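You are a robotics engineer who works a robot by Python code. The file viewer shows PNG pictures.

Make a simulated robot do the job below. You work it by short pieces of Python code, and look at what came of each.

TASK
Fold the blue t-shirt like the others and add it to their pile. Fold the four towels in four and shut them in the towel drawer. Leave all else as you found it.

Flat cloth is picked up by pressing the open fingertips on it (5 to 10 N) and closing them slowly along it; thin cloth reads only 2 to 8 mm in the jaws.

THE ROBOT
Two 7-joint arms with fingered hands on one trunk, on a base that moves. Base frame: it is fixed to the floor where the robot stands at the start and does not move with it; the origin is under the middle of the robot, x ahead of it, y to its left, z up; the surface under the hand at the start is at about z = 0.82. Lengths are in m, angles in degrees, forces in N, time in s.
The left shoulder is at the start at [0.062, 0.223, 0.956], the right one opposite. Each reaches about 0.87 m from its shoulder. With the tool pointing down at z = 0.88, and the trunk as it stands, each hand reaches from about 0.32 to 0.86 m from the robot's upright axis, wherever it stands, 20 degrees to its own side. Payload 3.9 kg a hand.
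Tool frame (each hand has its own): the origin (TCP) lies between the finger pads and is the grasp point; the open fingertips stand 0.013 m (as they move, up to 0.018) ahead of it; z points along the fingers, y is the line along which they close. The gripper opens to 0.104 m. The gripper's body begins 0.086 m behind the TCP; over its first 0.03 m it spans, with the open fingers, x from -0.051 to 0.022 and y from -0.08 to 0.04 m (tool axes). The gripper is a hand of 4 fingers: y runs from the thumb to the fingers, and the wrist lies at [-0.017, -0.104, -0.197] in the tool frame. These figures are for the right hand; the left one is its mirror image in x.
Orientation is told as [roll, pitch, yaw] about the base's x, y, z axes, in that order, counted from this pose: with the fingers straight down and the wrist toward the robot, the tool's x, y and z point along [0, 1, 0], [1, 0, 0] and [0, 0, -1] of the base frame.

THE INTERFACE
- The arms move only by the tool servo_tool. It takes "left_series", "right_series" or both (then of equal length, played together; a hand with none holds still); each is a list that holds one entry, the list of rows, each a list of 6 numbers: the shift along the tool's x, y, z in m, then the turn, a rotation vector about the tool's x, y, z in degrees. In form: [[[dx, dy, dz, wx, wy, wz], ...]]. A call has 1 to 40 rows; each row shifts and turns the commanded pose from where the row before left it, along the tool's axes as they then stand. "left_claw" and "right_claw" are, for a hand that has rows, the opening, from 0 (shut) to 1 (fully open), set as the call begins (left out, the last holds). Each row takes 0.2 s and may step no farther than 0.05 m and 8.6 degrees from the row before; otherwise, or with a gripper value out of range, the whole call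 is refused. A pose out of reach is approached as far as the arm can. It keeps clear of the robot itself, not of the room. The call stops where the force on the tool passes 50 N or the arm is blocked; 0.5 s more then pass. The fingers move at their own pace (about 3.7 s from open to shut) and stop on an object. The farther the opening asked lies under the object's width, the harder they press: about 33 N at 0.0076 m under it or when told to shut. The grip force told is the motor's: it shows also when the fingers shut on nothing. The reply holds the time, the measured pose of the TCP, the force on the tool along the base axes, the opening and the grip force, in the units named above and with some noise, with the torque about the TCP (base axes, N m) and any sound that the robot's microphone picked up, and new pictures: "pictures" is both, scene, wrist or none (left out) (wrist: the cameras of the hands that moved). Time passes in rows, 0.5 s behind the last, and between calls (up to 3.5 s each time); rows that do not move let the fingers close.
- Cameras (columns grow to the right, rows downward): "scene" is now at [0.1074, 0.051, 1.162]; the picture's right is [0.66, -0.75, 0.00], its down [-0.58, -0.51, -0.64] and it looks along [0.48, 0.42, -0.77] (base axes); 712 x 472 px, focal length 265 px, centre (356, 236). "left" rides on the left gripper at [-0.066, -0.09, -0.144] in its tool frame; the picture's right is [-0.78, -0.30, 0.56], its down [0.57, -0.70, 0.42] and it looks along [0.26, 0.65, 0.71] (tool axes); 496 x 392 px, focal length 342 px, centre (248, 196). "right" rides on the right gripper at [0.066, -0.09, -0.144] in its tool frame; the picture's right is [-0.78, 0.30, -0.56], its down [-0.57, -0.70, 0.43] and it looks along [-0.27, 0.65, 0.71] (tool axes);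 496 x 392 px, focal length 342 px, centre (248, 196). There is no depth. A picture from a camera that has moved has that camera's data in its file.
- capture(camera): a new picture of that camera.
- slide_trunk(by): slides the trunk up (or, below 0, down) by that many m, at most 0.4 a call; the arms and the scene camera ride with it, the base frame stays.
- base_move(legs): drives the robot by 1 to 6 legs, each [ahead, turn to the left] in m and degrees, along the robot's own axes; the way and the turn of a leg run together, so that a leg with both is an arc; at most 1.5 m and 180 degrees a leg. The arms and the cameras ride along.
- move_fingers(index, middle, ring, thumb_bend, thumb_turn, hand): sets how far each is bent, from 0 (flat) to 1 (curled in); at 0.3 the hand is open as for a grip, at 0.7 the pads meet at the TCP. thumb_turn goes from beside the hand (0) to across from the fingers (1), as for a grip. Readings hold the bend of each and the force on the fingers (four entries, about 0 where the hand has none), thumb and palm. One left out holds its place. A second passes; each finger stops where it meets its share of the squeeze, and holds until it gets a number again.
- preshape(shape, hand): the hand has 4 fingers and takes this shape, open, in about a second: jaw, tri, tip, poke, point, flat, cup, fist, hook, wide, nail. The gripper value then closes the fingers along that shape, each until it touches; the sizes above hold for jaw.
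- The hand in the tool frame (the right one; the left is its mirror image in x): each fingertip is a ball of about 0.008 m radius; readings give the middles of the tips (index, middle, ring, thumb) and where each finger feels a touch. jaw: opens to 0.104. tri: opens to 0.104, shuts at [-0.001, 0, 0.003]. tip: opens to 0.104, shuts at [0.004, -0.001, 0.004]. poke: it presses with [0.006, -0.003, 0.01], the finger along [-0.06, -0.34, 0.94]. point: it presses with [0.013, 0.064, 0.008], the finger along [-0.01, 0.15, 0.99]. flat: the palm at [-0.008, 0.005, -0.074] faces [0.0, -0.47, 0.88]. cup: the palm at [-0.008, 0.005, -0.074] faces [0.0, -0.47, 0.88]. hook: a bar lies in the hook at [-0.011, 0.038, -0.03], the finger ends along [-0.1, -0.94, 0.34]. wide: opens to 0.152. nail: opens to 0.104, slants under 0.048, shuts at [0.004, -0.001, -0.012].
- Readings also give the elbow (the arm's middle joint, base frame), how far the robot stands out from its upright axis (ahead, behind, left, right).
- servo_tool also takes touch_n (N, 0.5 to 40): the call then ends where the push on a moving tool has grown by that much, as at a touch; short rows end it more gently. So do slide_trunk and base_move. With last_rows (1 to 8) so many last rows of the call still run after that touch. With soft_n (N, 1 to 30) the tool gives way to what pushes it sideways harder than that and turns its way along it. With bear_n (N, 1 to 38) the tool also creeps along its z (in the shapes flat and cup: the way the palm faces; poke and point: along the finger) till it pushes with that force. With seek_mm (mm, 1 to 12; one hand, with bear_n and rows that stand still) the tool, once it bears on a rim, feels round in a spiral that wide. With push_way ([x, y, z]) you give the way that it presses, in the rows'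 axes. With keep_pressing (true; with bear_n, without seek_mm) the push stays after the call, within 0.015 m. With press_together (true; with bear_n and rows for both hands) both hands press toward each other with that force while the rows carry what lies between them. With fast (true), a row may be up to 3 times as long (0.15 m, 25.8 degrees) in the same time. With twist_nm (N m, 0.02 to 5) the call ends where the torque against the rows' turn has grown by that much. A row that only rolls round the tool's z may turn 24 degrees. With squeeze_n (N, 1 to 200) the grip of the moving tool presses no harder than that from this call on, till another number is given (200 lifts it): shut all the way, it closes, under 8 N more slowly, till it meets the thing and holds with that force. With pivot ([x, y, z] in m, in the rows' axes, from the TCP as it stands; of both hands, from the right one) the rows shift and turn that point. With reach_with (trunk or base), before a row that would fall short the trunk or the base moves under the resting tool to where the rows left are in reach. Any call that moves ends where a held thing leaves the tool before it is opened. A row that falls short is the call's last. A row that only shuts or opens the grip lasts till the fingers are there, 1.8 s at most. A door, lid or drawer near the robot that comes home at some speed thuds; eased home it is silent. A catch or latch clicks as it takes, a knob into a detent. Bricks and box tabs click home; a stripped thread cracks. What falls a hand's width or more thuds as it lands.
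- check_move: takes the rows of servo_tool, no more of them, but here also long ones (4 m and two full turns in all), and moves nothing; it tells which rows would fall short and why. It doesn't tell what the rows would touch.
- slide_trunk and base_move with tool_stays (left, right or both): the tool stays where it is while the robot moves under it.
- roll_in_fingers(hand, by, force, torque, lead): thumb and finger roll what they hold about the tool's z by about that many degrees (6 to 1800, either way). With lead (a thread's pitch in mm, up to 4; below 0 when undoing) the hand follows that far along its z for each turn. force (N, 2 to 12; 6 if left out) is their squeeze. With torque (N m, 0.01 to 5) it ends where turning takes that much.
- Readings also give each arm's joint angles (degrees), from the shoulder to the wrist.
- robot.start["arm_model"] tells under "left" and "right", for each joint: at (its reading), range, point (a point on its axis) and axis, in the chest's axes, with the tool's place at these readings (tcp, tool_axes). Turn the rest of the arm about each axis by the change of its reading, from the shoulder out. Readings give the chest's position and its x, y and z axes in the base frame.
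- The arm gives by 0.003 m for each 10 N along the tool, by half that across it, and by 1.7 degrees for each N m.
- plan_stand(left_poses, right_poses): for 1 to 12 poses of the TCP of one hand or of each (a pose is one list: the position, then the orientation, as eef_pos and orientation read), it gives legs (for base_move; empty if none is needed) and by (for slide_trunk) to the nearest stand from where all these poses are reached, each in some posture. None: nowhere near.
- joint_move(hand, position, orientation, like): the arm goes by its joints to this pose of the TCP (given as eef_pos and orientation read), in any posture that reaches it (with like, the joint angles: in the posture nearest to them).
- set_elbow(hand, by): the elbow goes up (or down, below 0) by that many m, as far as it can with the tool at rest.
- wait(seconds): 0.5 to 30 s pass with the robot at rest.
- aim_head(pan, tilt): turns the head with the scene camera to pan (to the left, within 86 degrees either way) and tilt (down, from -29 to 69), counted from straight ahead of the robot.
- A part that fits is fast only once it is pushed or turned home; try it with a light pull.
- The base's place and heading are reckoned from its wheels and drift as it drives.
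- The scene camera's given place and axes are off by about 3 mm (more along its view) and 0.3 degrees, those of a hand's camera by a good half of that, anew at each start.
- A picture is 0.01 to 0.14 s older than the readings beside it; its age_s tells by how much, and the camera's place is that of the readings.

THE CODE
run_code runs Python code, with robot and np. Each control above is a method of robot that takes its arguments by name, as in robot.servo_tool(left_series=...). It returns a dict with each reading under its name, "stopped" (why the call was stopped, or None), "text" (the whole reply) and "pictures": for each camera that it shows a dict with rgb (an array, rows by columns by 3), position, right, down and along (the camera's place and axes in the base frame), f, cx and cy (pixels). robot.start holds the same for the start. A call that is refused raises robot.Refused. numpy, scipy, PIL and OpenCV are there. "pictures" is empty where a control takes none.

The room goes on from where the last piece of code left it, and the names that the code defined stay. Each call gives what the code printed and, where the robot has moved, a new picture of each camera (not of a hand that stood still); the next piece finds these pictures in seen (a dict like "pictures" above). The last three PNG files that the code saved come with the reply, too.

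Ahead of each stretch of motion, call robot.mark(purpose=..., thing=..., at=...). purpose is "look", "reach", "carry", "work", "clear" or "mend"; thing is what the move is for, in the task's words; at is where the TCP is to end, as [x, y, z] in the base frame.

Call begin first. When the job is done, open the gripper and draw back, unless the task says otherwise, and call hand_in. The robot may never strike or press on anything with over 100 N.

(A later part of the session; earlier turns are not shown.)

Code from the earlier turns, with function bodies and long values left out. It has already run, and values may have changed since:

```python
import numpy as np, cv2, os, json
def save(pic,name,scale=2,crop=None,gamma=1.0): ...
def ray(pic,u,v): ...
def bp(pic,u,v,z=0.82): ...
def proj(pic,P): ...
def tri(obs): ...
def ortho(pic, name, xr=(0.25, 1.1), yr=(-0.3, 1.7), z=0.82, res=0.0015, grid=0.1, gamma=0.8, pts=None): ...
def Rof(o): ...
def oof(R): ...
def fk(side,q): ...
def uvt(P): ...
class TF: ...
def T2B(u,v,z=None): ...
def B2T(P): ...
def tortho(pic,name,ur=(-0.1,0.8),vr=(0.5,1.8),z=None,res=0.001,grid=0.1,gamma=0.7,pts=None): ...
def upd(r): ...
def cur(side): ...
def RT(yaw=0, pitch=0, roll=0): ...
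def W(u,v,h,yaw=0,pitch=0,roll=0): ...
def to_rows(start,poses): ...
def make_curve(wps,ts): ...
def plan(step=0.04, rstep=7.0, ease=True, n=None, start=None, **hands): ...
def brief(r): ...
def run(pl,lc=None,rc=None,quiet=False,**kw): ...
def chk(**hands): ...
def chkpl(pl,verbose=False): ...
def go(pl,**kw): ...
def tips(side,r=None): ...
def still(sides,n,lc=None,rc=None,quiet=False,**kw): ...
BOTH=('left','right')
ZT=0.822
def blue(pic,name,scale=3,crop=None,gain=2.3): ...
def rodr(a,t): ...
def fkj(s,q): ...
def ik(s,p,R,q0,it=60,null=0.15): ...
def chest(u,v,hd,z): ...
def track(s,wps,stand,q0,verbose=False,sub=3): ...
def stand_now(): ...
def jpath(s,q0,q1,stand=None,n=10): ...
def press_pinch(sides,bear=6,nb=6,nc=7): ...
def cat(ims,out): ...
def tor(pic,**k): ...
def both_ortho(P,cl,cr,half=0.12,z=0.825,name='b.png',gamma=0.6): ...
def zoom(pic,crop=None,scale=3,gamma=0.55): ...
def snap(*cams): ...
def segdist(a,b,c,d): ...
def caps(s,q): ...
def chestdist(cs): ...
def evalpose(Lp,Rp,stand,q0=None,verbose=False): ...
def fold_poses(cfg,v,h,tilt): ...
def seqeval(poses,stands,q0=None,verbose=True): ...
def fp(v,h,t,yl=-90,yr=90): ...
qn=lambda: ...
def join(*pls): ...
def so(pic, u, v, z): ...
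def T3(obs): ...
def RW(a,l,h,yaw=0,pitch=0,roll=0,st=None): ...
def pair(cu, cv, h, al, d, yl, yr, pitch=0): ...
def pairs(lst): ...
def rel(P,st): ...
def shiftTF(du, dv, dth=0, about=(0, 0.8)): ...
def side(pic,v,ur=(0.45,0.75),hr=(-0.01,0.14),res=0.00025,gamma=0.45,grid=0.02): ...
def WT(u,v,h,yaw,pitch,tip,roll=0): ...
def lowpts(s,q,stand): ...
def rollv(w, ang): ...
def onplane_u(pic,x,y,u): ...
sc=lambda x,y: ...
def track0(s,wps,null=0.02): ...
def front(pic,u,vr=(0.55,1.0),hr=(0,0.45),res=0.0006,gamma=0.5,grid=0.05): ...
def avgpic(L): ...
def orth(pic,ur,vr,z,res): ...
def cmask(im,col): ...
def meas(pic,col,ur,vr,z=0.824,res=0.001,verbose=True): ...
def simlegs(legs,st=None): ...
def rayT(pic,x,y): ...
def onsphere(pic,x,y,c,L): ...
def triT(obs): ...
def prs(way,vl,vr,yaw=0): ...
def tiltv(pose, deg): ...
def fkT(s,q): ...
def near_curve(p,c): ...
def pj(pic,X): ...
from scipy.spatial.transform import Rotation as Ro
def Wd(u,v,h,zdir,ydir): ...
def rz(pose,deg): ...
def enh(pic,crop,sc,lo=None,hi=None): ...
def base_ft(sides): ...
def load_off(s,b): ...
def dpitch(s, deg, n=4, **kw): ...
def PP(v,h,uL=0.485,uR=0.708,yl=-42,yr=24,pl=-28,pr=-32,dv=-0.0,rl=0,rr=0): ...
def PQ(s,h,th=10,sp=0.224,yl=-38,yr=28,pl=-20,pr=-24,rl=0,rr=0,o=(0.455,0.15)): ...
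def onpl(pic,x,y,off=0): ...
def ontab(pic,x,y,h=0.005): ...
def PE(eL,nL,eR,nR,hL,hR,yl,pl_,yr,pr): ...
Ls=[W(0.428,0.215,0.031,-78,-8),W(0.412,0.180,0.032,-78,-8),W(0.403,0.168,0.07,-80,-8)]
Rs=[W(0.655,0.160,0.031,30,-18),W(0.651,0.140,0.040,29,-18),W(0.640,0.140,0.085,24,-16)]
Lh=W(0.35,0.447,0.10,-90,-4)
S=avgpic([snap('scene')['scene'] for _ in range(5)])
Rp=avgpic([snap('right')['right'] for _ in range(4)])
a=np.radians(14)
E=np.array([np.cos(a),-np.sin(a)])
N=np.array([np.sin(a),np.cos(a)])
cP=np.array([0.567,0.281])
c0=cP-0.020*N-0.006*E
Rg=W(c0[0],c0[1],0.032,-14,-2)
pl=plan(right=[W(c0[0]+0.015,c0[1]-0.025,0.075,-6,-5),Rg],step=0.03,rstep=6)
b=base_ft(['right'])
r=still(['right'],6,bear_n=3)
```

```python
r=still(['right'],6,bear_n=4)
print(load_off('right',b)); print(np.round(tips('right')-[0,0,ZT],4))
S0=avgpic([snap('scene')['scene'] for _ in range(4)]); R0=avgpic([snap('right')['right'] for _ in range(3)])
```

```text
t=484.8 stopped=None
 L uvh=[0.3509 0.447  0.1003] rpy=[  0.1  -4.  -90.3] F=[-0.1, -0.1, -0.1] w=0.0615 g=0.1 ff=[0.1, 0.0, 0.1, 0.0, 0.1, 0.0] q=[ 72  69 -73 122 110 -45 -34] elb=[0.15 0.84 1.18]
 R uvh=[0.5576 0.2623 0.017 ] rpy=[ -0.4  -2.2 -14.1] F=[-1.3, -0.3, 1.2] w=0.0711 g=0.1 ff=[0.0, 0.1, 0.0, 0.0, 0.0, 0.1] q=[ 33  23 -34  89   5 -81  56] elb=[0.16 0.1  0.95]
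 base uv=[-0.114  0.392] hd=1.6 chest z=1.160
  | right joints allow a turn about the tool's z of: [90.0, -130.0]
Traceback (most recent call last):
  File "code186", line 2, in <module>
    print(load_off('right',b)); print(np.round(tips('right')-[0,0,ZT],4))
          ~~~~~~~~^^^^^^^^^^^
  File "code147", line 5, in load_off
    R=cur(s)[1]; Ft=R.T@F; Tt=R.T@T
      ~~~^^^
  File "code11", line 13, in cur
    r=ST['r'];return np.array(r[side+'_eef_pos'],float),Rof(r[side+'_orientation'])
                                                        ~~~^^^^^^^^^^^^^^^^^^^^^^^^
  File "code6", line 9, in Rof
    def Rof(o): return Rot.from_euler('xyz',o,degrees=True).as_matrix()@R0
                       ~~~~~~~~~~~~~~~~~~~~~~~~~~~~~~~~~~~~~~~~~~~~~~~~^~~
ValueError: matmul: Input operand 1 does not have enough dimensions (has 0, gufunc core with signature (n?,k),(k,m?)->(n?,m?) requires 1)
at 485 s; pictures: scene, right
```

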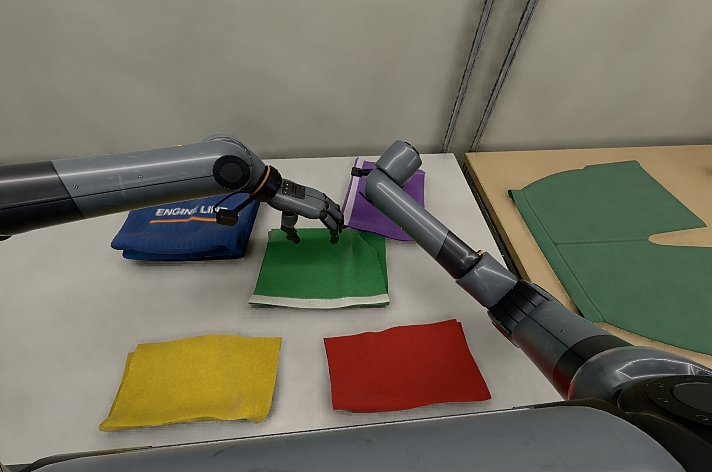

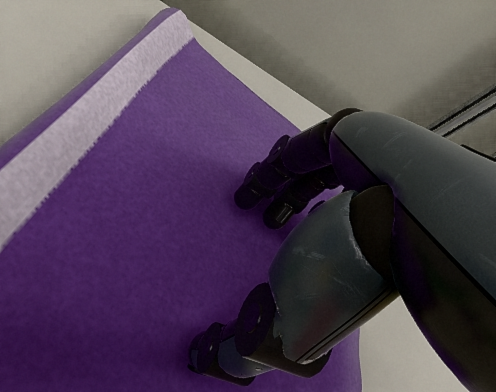

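```python
R0=np.array([[0,1,0],[1,0,0],[0,0,-1.]]).T
print(np.round(tips('right')-[0,0,ZT],4))
print(np.round(cur('right')[1],3)); print(np.round(W(0,0,0,-14.1,-2.2,-0.4)[1],3))
r=still(['right'],4,bear_n=4)
print(load_off('right',b)); print(np.round(tips('right')-[0,0,ZT],4))
Sa=avgpic([snap('scene')['scene'] for _ in range(4)]); Ra=avgpic([snap('right')['right'] for _ in range(3)])
```

```text
[[0.6011 0.263  0.0147]
 [0.5967 0.2405 0.0146]
 [0.5912 0.2196 0.0179]
 [0.5149 0.2726 0.012 ]]
[[ 0.191  0.981  0.036]
 [ 0.982 -0.191 -0.014]
 [-0.007  0.038 -0.999]]
[[ 0.192  0.981  0.036]
 [ 0.981 -0.191 -0.014]
 [-0.007  0.038 -0.999]]
t=485.8 stopped=None
 L uvh=[0.3506 0.447  0.1005] rpy=[  0.1  -4.  -90.3] F=[0.1, -0.1, -0.2] w=0.0615 g=0.0 ff=[0.1, 0.0, 0.0, 0.0, 0.0, 0.0] q=[ 72  69 -73 122 110 -45 -34] elb=[0.15 0.84 1.18]
 R uvh=[0.5575 0.2623 0.0152] rpy=[ -0.4  -2.1 -14.1] F=[-1.2, -0.3, 3.5] w=0.0711 g=0.0 ff=[0.0, 0.0, 0.1, 0.1, 0.1, 0.0] q=[ 33  23 -34  89   5 -80  56] elb=[0.16 0.1  0.95]
 base uv=[-0.114  0.392] hd=1.6 chest z=1.160
  | right joints allow a turn about the tool's z of: [90.0, -130.0]
(-0.1115, 0.0463, array([-0.1,  0.4, -1.2]))
[[0.6016 0.2617 0.0123]
 [0.5966 0.2405 0.0128]
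 [0.5911 0.2196 0.016 ]
 [0.5148 0.2726 0.0103]]
at 486 s; pictures: scene
```

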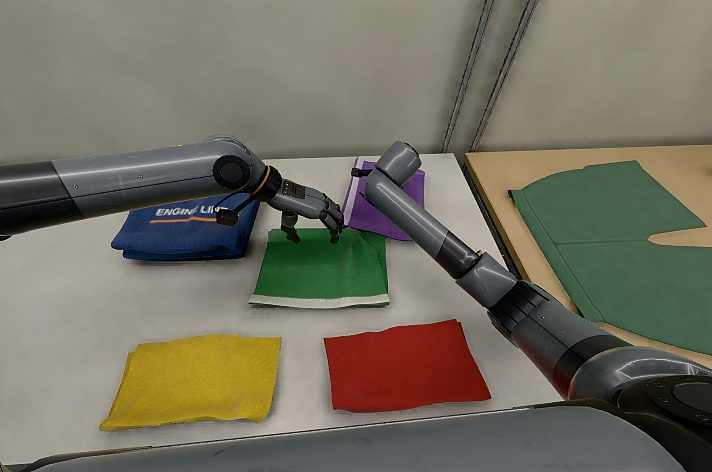

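```python
robot.mark(purpose='work',thing='purple towel',at=list(map(float,W(cP[0],cP[1],0.015)[0])))
rows=[[0,0,0,0,0,0]]+[[0.0042,0.0012,0,0,0,0]]*5
r=upd(robot.servo_tool(right_series=[rows],bear_n=5)); brief(r)
Sb=avgpic([snap('scene')['scene'] for _ in range(4)]); Rb=avgpic([snap('right')['right'] for _ in range(3)])
cat([tor(Sa,ur=(0.35,0.8),vr=(0.05,0.5),z=0.83,grid=0.05,res=0.0007),tor(Sb,ur=(0.35,0.8),vr=(0.05,0.5),z=0.83,grid=0.05,res=0.0007)],'a.png')
cat([tor(Ra,ur=(0.45,0.8),vr=(0.1,0.45),z=0.83,grid=0.05,res=0.0006),tor(Rb,ur=(0.45,0.8),vr=(0.1,0.45),z=0.83,grid=0.05,res=0.0006)],'b.png')
```

```text
t=487.5 stopped=None
 L uvh=[0.3503 0.4469 0.1005] rpy=[  0.1  -4.  -90.3] F=[-0.2, 0.0, -0.2] w=0.0615 g=0.0 ff=[0.0, 0.0, 0.1, 0.0, 0.0, 0.0] q=[ 72  69 -73 122 110 -45 -34] elb=[0.15 0.84 1.18]
 R uvh=[0.5682 0.2806 0.0146] rpy=[ -0.5  -2.1 -14.1] F=[-1.6, -1.9, 4.4] w=0.0699 g=0.0 ff=[0.1, 0.0, 0.0, 0.0, 0.0, 0.0] q=[ 36  20 -35  84   4 -80  57] elb=[0.17 0.12 0.95]
 base uv=[-0.114  0.392] hd=1.6 chest z=1.160
  | right joints allow a turn about the tool's z of: [80.0, -120.0]
at 488 s; pictures: scene, right, a.png, b.png
```

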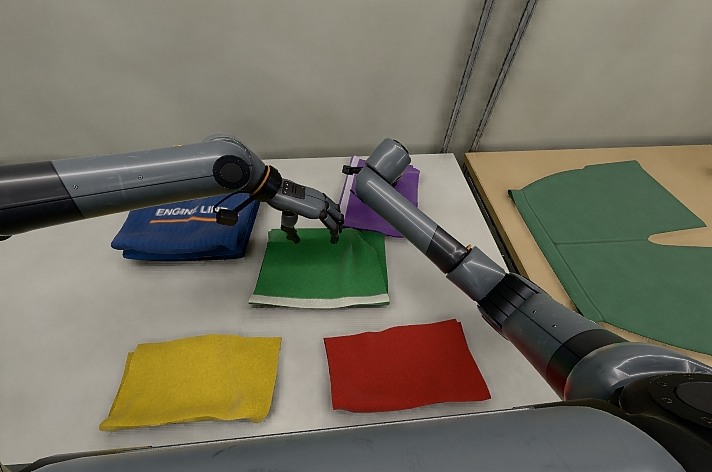

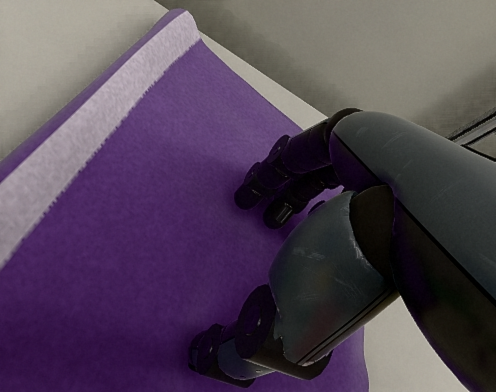

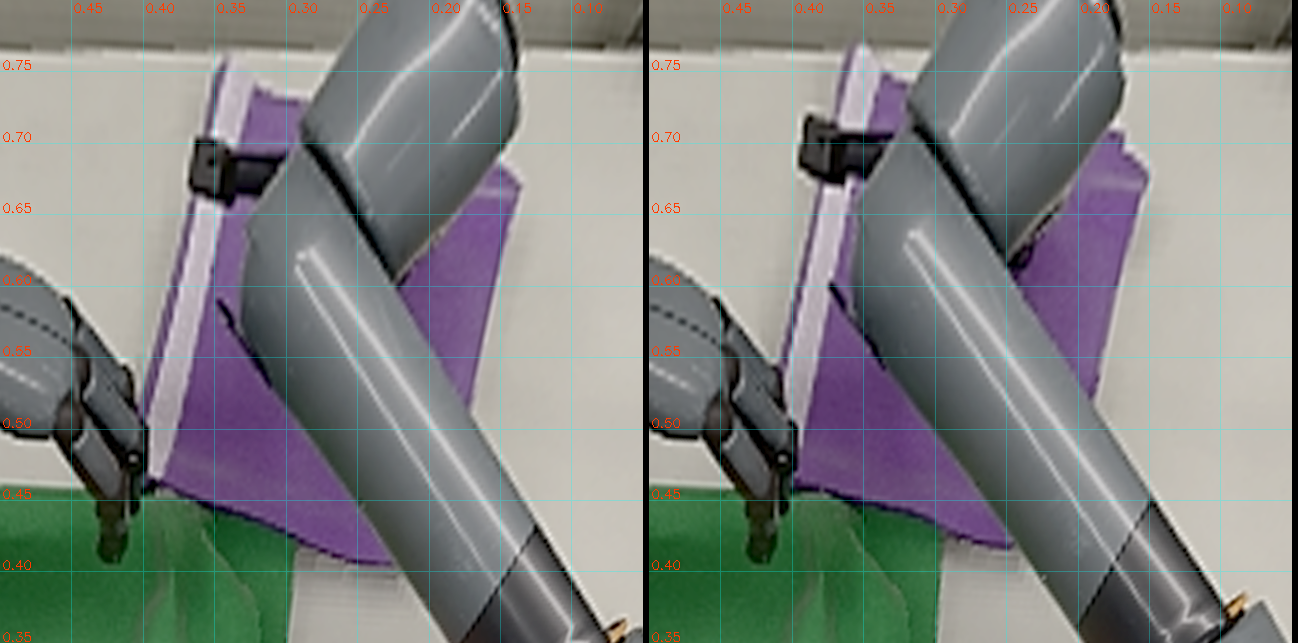

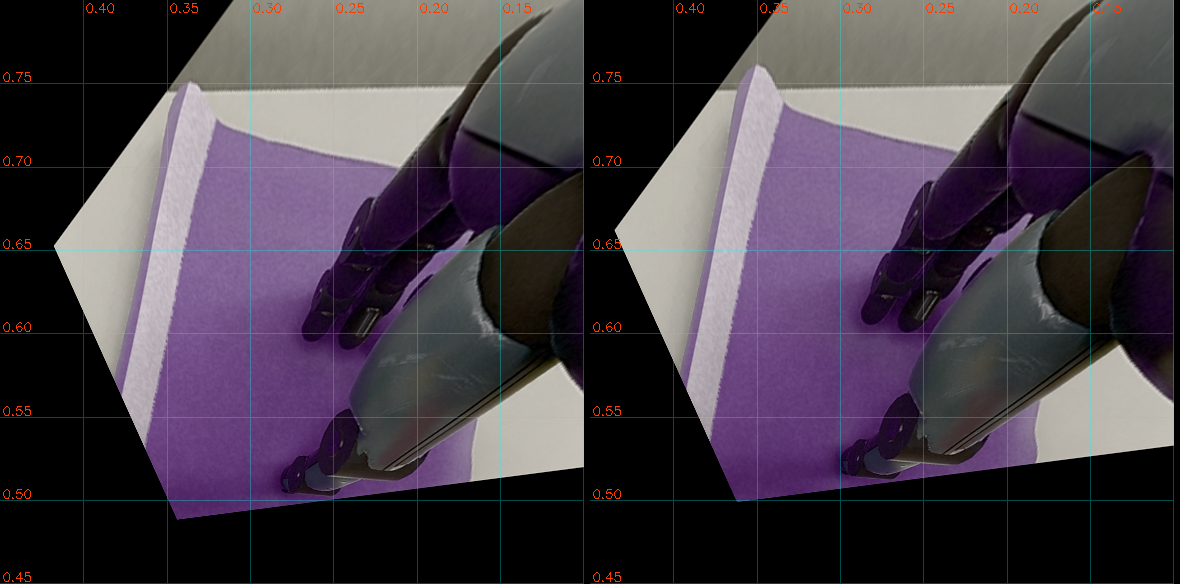

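```python
Lp=avgpic([snap('left')['left'] for _ in range(4)])
cat([tor(Sb,ur=(0.18,0.52),vr=(0.25,0.65),z=0.827,grid=0.05,res=0.0006),tor(Lp,ur=(0.18,0.52),vr=(0.25,0.65),z=0.827,grid=0.05,res=0.0006)],'a.png')
print(meas(Sb,'yellow',(0,0.25),(0.45,0.9))['c'],meas(Sb,'red',(0,0.23),(0.1,0.5))['c'])
```

```text
yellow centroid [0.1225 0.6726] area 0.039 rect ang -0.7 ext [0.15 0.29] corners FL,FR,NR,NL [[0.187, 0.809], [0.183, 0.53], [0.052, 0.543], [0.053, 0.813]]
red centroid [0.1228 0.2935] area 0.0377 rect ang 4.4 ext [0.147 0.285] corners FL,FR,NR,NL [[0.179, 0.444], [0.203, 0.173], [0.06, 0.151], [0.058, 0.425]]
[0.12250272 0.67259913] [0.12277735 0.29351005]
at 488 s; pictures: a.png
```

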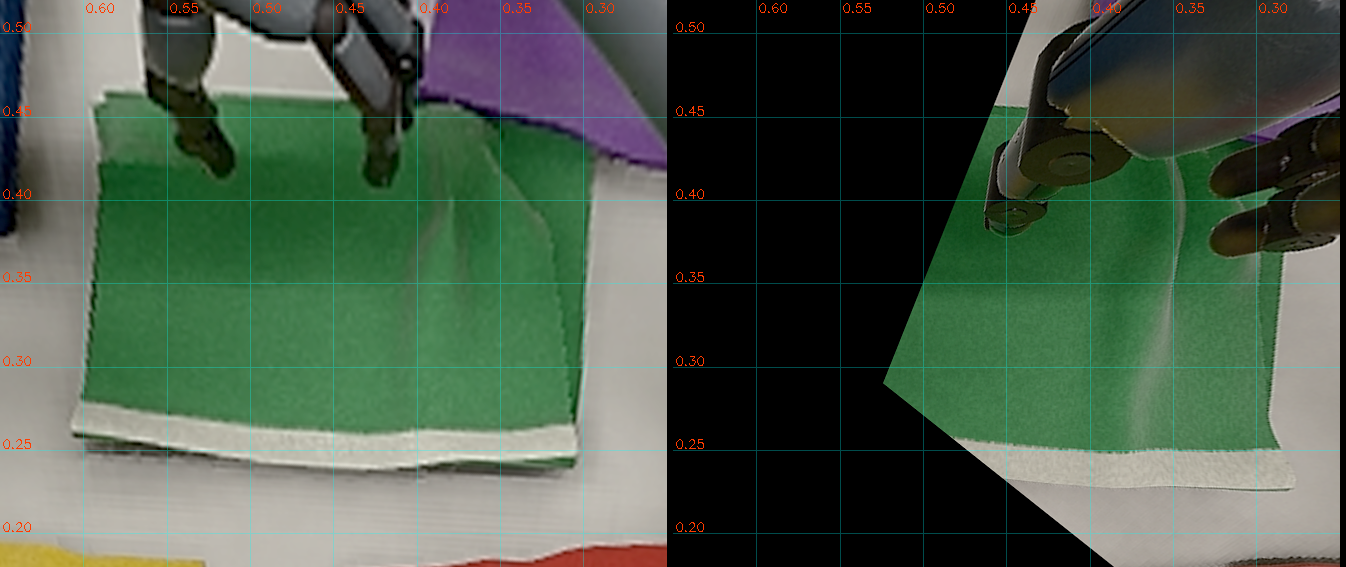

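```python
pr=B2T(cur('right')[0])[:2]; cp2=pr+0.009*E+0.014*N
Lg=W(0.340,0.433,0.017,-93,-1)
robot.mark(purpose='reach',thing='green towel and purple towel',at=list(map(float,Lg[0])))
pl=plan(left=[W(0.347,0.443,0.075,-91,-3),W(0.342,0.435,0.04,-92.5,-1.5),Lg],right=[W(pr[0],pr[1],0.026,-14,-1.8),W(cp2[0],cp2[1],0.026,-14,-1.7),W(cp2[0],cp2[1],0.019,-14,-1.7)],step=0.02)
r=go(pl,lc=0.6,rc=0.62)
b=base_ft(BOTH)
r=still(BOTH,5,bear_n=9)
for s in BOTH: print(s,load_off(s,b)); print(np.round(tips(s)-[0,0,ZT],4))
```

```text
t=488.6 stopped=stopped in row 4 (right hand): the held thing left the tool; the commanded pose is now the measured one
 L uvh=[0.3455 0.4393 0.0573] rpy=[ -0.1  -2.3 -91.5] F=[-0.2, -0.1, 0.3] w=0.0615 g=0.0 ff=[0.1, 0.1, 0.1, 0.1, 0.1, 0.1] q=[ 69  65 -77 121 103 -44 -33] elb=[0.17 0.83 1.16]
 R uvh=[0.5751 0.2873 0.0236] rpy=[  0.2  -1.4 -14.1] F=[-1.3, -0.1, 0.4] w=0.0612 g=0.1 ff=[0.0, 0.0, 0.1, 0.0, 0.1, 0.0] q=[ 38  19 -34  83   6 -80  56] elb=[0.17 0.12 0.96]
 base uv=[-0.114  0.392] hd=1.6 chest z=1.160
  | left joints allow a turn about the tool's z of: [120.0, -150.0]
  | right joints allow a turn about the tool's z of: [80.0, -110.0]
  | stopped in row 4 (right hand): the held thing left the tool; the commanded pose is now the measured one
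t=490.0 stopped=None
 L uvh=[0.3448 0.438  0.0388] rpy=[  0.   -2.4 -91.6] F=[0.0, 0.1, 0.4] w=0.0615 g=0.1 ff=[0.0, 0.0, 0.0, 0.0, 0.1, 0.0] q=[ 68  64 -78 120 101 -42 -34] elb=[0.17 0.82 1.15]
 R uvh=[0.5752 0.2869 0.014 ] rpy=[  0.3  -1.6 -14.1] F=[-1.6, -1.1, 7.5] w=0.0645 g=0.2 ff=[0.0, 0.0, 0.0, 0.0, 0.1, 0.0] q=[ 37  19 -35  82   5 -79  57] elb=[0.17 0.12 0.96]
 base uv=[-0.114  0.392] hd=1.6 chest z=1.160
  | left joints allow a turn about the tool's z of: [110.0, -150.0]
  | right joints allow a turn about the tool's z of: [80.0, -110.0]
left (-0.0555, 0.0707, array([0.3, 0. , 0.3]))
[[0.3336 0.3994 0.0362]
 [0.3544 0.3991 0.0367]
 [0.377  0.3986 0.0405]
 [0.3465 0.4782 0.0336]]
right (-0.0581, 0.0072, array([-0.5,  0.4, -3.1]))
[[0.6165 0.2866 0.0107]
 [0.6118 0.2665 0.0111]
 [0.6063 0.2452 0.0139]
 [0.5356 0.2963 0.0097]]
at 490 s; pictures: scene, right, left
```

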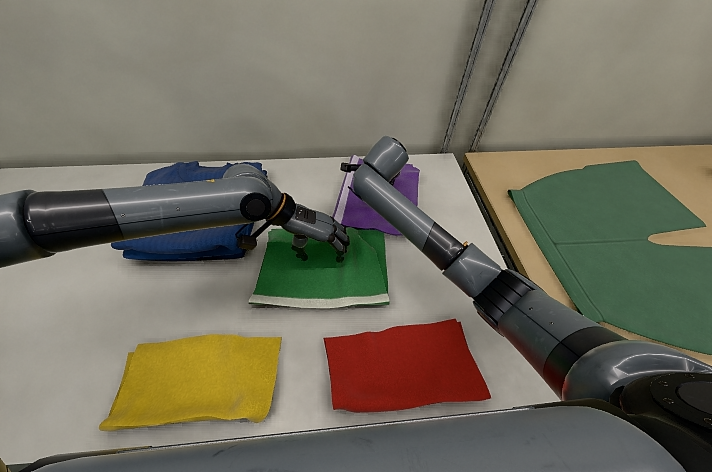

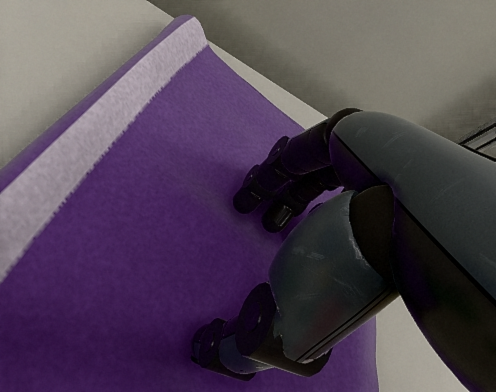

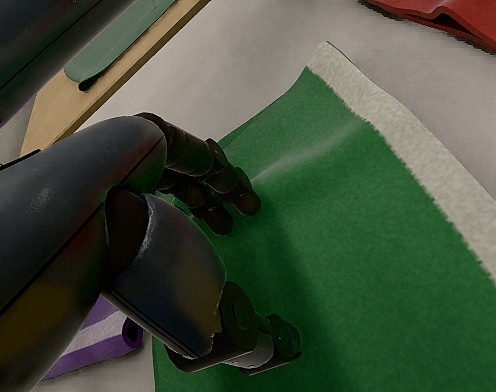

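```python
Rc=avgpic([snap('right')['right'] for _ in range(3)])
print('far edge',ontab(Rc,250,85,0.008),ontab(Rb,250,85,0.008))
cat([tor(Rb,ur=(0.45,0.8),vr=(0.1,0.45),z=0.83,grid=0.05,res=0.0006),tor(Rc,ur=(0.45,0.8),vr=(0.1,0.45),z=0.83,grid=0.05,res=0.0006)],'b.png')
pl=plan(left=[Lg],step=0.012)
r=go(pl)
bl=base_ft(['left'])
r=still(['left'],6,bear_n=9)
print(load_off('left',bl)); print(np.round(tips('left')-[0,0,ZT],4))
print(load_off('right',b)); print(np.round(tips('right')-[0,0,ZT],4))
```

```text
far edge [0.7266 0.2937 0.008 ] [0.7221 0.2862 0.008 ]
t=491.3 stopped=None
 L uvh=[0.3397 0.4334 0.0189] rpy=[  0.2  -0.9 -93. ] F=[0.7, 0.0, 2.0] w=0.0618 g=0.0 ff=[0.0, 0.0, 0.0, 0.0, 0.1, 0.0] q=[ 67  61 -80 119  98 -42 -33] elb=[0.17 0.82 1.14]
 R uvh=[0.5752 0.2871 0.0141] rpy=[  0.3  -1.6 -14.1] F=[-1.3, -1.2, 7.1] w=0.0648 g=0.0 ff=[0.1, 0.0, 0.0, 0.0, 0.0, 0.0] q=[ 37  19 -35  82   5 -79  57] elb=[0.17 0.12 0.96]
 base uv=[-0.114  0.392] hd=1.6 chest z=1.160
  | left joints allow a turn about the tool's z of: [100.0, -140.0]
t=493.0 stopped=None
 L uvh=[0.3401 0.4328 0.0168] rpy=[  0.2  -1.  -93. ] F=[0.5, 1.8, 8.4] w=0.0642 g=0.1 ff=[0.0, 0.0, 0.0, 0.1, 0.0, 0.0] q=[ 67  61 -80 119  98 -42 -33] elb=[0.17 0.82 1.14]
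 R uvh=[0.575  0.2871 0.0142] rpy=[  0.3  -1.6 -14.1] F=[-0.5, -1.7, 6.6] w=0.0636 g=0.1 ff=[0.0, 0.1, 0.0, 0.0, 0.1, 0.1] q=[ 37  19 -35  82   5 -79  57] elb=[0.17 0.12 0.96]
 base uv=[-0.114  0.392] hd=1.6 chest z=1.160
  | left joints allow a turn about the tool's z of: [90.0, -130.0]
(0.01, 0.0007, array([-0.4, -0.9, -5. ]))
[[0.3281 0.3955 0.0113]
 [0.3488 0.3937 0.0138]
 [0.3714 0.3925 0.0177]
 [0.3427 0.4731 0.0137]]
(-0.0247, 0.0056, array([-1.1,  0.9, -6.3]))
[[0.6163 0.2869 0.0109]
 [0.6115 0.2667 0.0113]
 [0.606  0.2454 0.0141]
 [0.5353 0.2965 0.0099]]
at 493 s; pictures: scene, left, b.png
```

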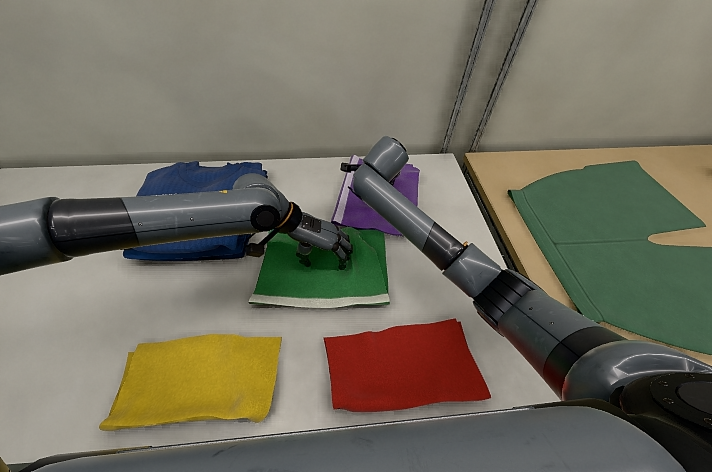

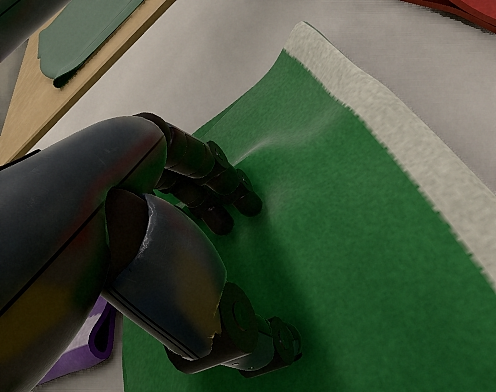

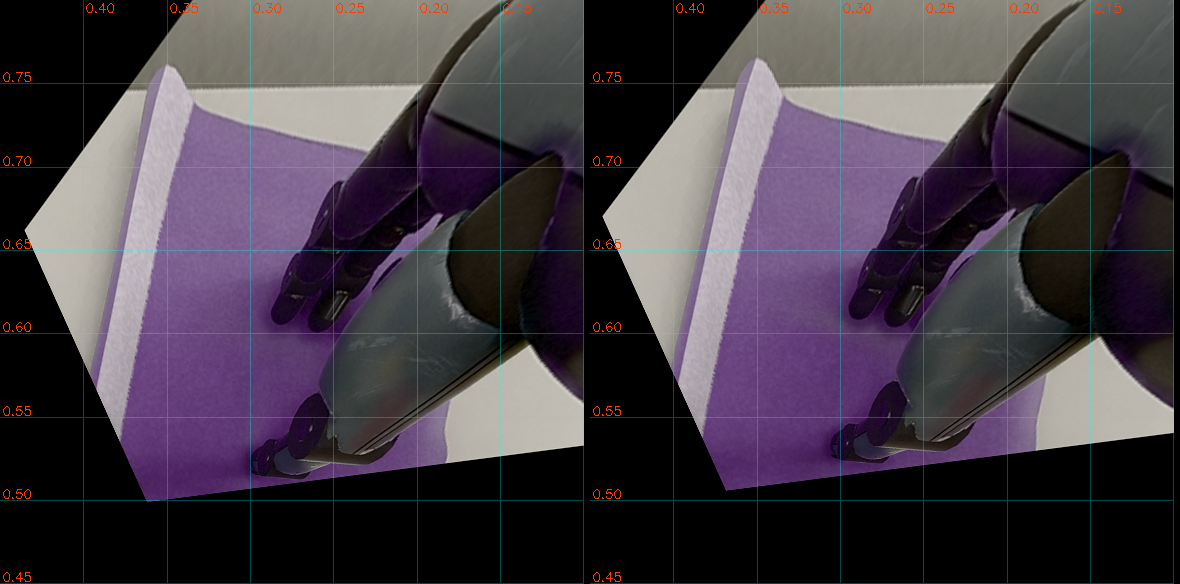

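```python
robot.mark(purpose='work',thing='green towel and purple towel',at=list(map(float,cur('left')[0])))
sg=float(np.sign((Ro.from_matrix(W(0,0,0,0,0)[1].T@W(0,0,0,0,5)[1]).as_rotvec())[0]))
rl=[[0,0,0,-0.6*sg,0,0]]+[[0]*6]*7; rr=[[0]*6]*8
r=upd(robot.servo_tool(left_series=[rl],right_series=[rr],left_claw=0,right_claw=0,bear_n=9)); brief(r)
for s in BOTH: print(s,r[s+'_fingertips'])
P=snap()
cat([zoom(P['left'],None,1.6,0.55),zoom(P['right'],None,1.6,0.55)],'a.png')
```

```text
t=495.1 stopped=None
 L uvh=[0.3391 0.4327 0.017 ] rpy=[  0.1  -1.5 -93.1] F=[0.1, -0.2, 10.2] w=0.0249 g=0.0 ff=[0.0, 0.1, 0.0, 0.0, 0.0, 0.1] q=[ 66  61 -80 118  98 -42 -34] elb=[0.17 0.82 1.14]
 R uvh=[0.5743 0.2878 0.0142] rpy=[  0.4  -1.6 -14.1] F=[-1.8, 0.3, 9.4] w=0.0204 g=0.0 ff=[0.1, 0.0, 0.1, 0.0, 0.0, 0.0] q=[ 37  19 -35  82   5 -79  57] elb=[0.17 0.12 0.96]
 base uv=[-0.114  0.392] hd=1.6 chest z=1.160
  | left joints allow a turn about the tool's z of: [100.0, -140.0]
  | right joints allow a turn about the tool's z of: [80.0, -110.0]
left [[-0.0078, 0.0189, 0.004], [0.0107, 0.0162, 0.004], [0.0297, 0.0097, 0.0016], [-0.0002, -0.0271, 0.0027]]
right [[0.0069, 0.0143, 0.0049], [-0.0104, 0.0145, 0.0039], [-0.0302, 0.0098, 0.0006], [-0.0015, -0.0291, 0.0035]]
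at 495 s; pictures: scene, right, left, a.png
```

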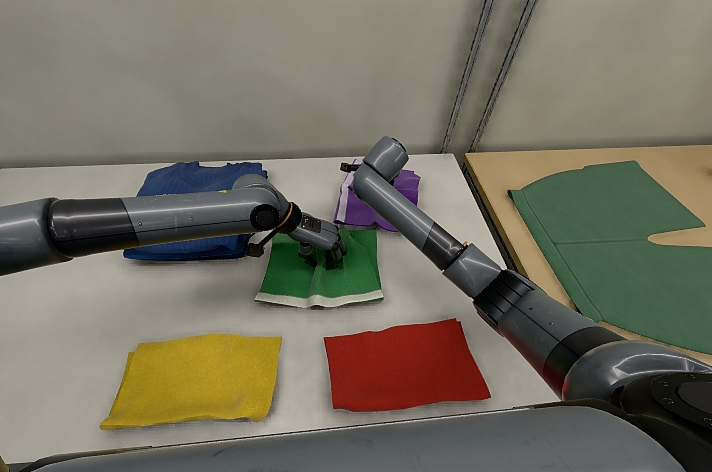

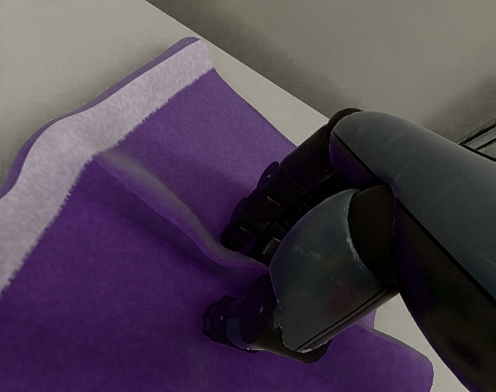

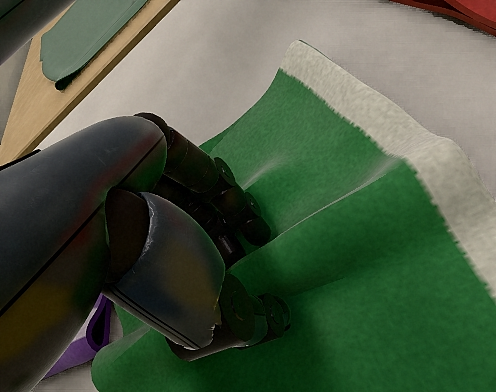

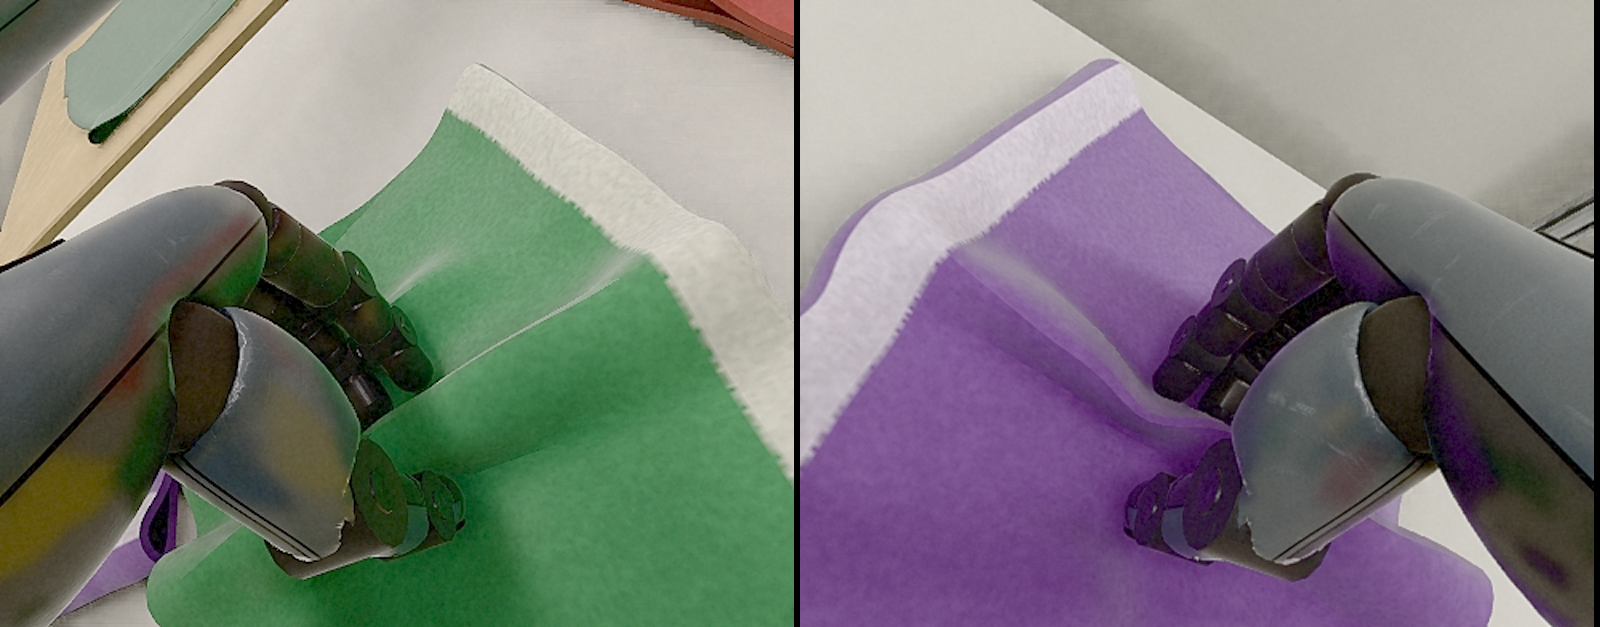

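```python
r=still(BOTH,4,lc=0,rc=0,bear_n=8)
for s in BOTH: print(s,r[s+'_fingertips'])
P=snap()
cat([zoom(P['left'],None,1.6,0.55),zoom(P['right'],None,1.6,0.55)],'a.png')
```

```text
t=497.5 stopped=None
 L uvh=[0.3393 0.432  0.0181] rpy=[  0.2  -1.7 -93.1] F=[0.7, -1.9, 8.0] w=0.0000 g=33.3 ff=[0.0, 0.0, 0.0, 0.0, 0.0, 0.1] q=[ 66  61 -80 119  98 -42 -34] elb=[0.17 0.82 1.14]
 R uvh=[0.5749 0.2868 0.0142] rpy=[  0.3  -1.8 -14.1] F=[-0.7, -0.6, 8.0] w=0.0000 g=32.6 ff=[0.1, 0.1, 0.0, 0.1, 0.1, 0.0] q=[ 37  19 -35  82   5 -79  57] elb=[0.17 0.12 0.96]
 base uv=[-0.114  0.392] hd=1.6 chest z=1.160
  | left joints allow a turn about the tool's z of: [100.0, -140.0]
  | right joints allow a turn about the tool's z of: [80.0, -110.0]
left [[-0.0066, 0.0018, 0.0038], [0.0116, 0.0039, 0.0039], [0.0295, 0.0014, -0.0001], [0.0036, -0.0173, 0.0017]]
right [[0.0062, 0.0012, 0.0041], [-0.011, 0.0019, 0.0034], [-0.0288, 0.0007, 0.0011], [-0.0002, -0.0179, 0.0017]]
at 498 s; pictures: scene, right, left, a.png
```

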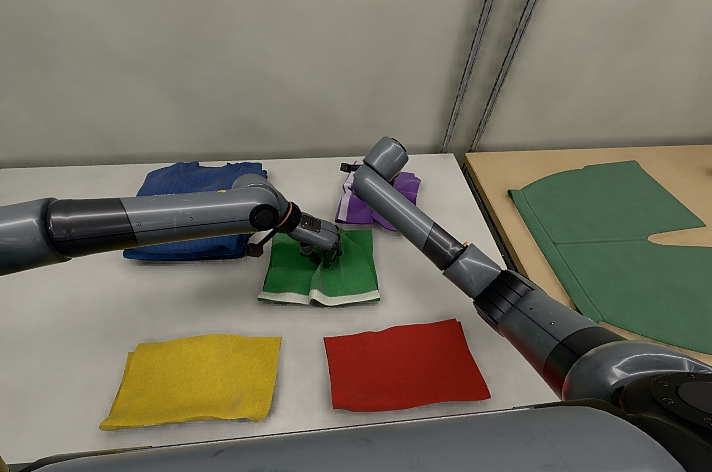

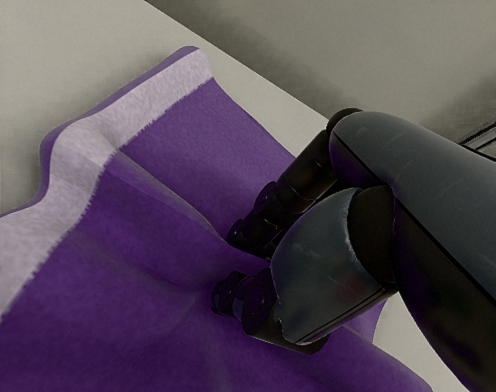

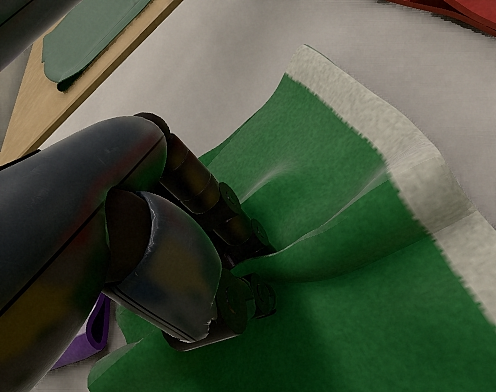

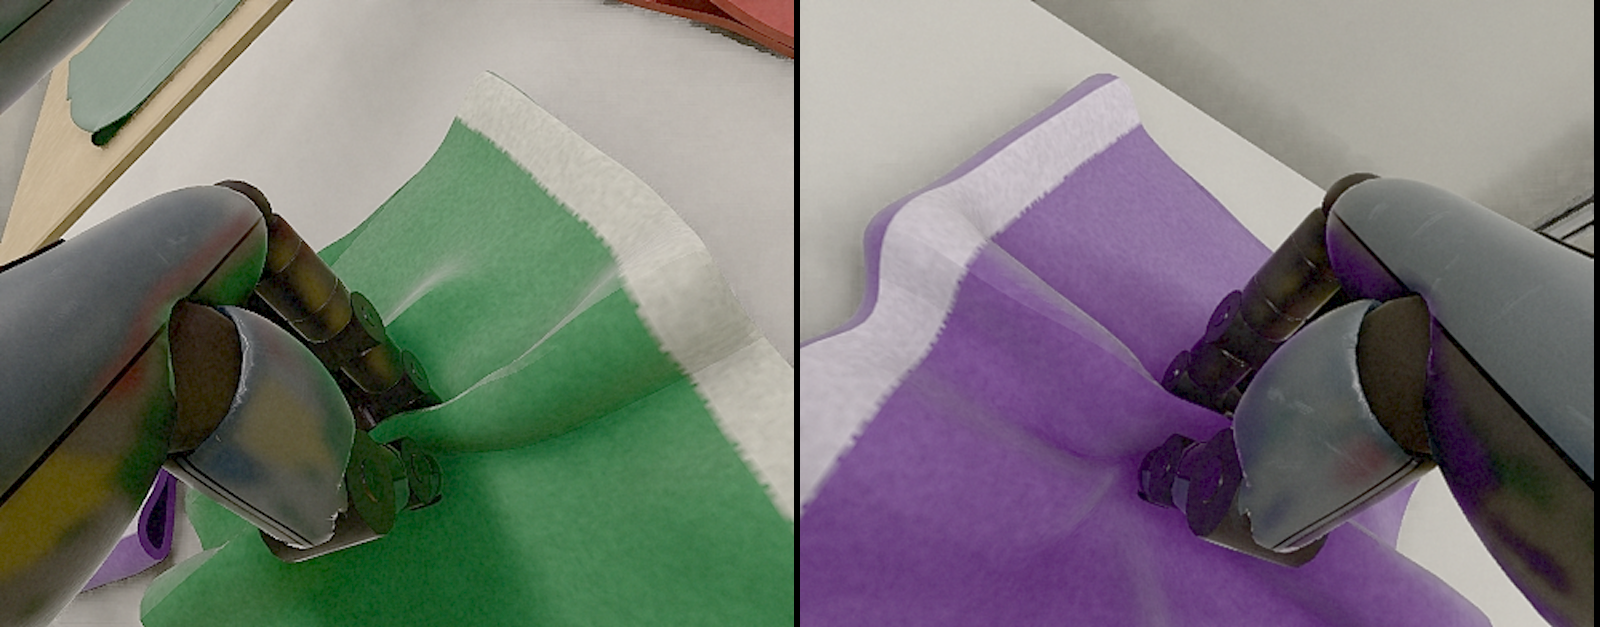

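```python
robot.mark(purpose='work',thing='green towel and purple towel',at=list(map(float,W(0.339,0.432,0.095)[0])))
pl=plan(left=[W(0.339,0.432,0.095,-93,-2)],right=[W(0.575,0.287,0.095,-14,-2)],step=0.016)
r=go(pl)
for s in BOTH: print(s,r[s+'_fingertips'])
S=avgpic([snap('scene')['scene'] for _ in range(4)])
cat([zoom(S,(240,130,440,320),5,0.55)],'a.png')
```

```text
t=499.5 stopped=None
 L uvh=[0.3406 0.433  0.0904] rpy=[ -0.1  -1.9 -93. ] F=[0.0, -0.3, -0.8] w=0.0000 g=33.0 ff=[0.0, 0.0, 0.1, 0.0, 0.0, 0.1] q=[ 70  66 -73 123 106 -48 -32] elb=[0.17 0.83 1.17]
 R uvh=[0.5756 0.2872 0.089 ] rpy=[  0.2  -1.6 -14.1] F=[-1.2, -0.2, -0.3] w=0.0000 g=33.4 ff=[0.0, 0.0, 0.1, 0.1, 0.0, 0.0] q=[ 42  19 -31  87   8 -88  53] elb=[0.19 0.13 0.98]
 base uv=[-0.114  0.392] hd=1.6 chest z=1.160
  | left joints allow a turn about the tool's z of: [90.0, -150.0]
  | right joints allow a turn about the tool's z of: [80.0, -120.0]
left [[-0.0066, 0.0018, 0.0038], [0.0109, 0.0028, 0.0045], [0.0295, 0.0014, -0.0001], [0.0029, -0.0179, 0.0021]]
right [[0.0062, 0.0012, 0.0041], [-0.0104, 0.0021, 0.0049], [-0.0288, 0.0007, 0.0011], [-0.0006, -0.0172, 0.0016]]
at 500 s; pictures: scene, right, left, a.png
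```

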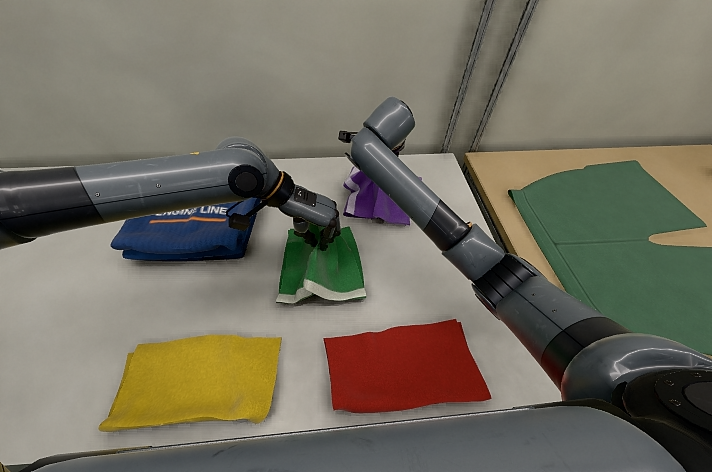

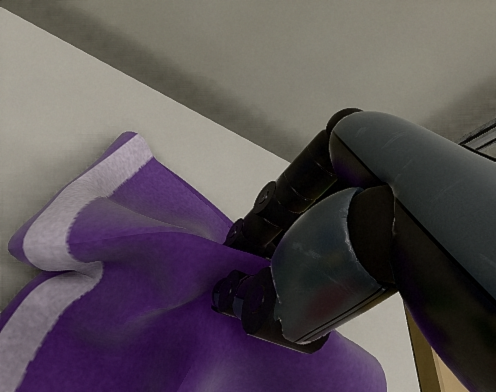

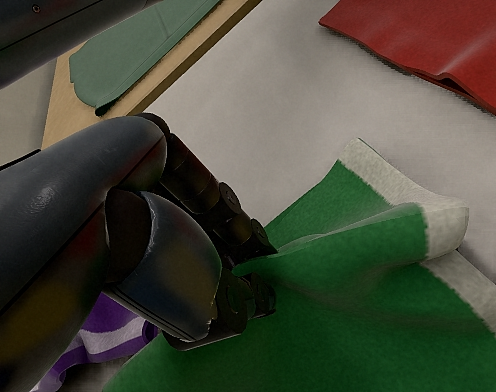

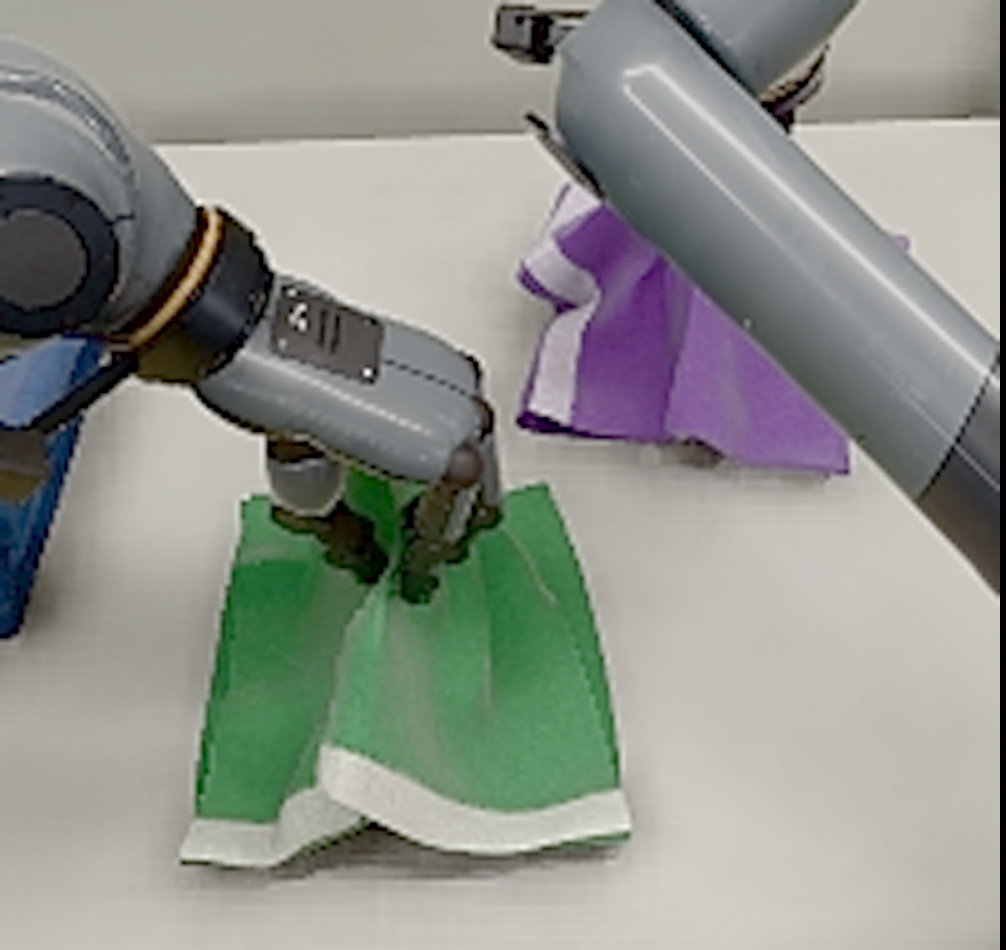

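```python
Lp=avgpic([snap('left')['left'] for _ in range(4)]); Rp=avgpic([snap('right')['right'] for _ in range(4)])
S=avgpic([snap('scene')['scene'] for _ in range(8)])
cat([zoom(Lp,(30,270,200,392),5,0.45),zoom(Rp,(0,110,400,392),2.4,0.5)],'a.png')
cat([zoom(S,(330,155,425,235),9,0.5),zoom(S,(265,215,380,312),7.5,0.5)],'b.png')
print('green ridge end',triT([(S,305,284),(Lp,466,210)]))
print('purple ridge end',triT([(S,345,185),(Rp,12,245)]))
```

```text
green ridge end (array([0.2506, 0.4721, 0.0963]), [0.0001, 0.0001])
purple ridge end (array([0.5587, 0.3881, 0.0651]), [0.0009, 0.0009])
at 500 s; pictures: a.png, b.png
```

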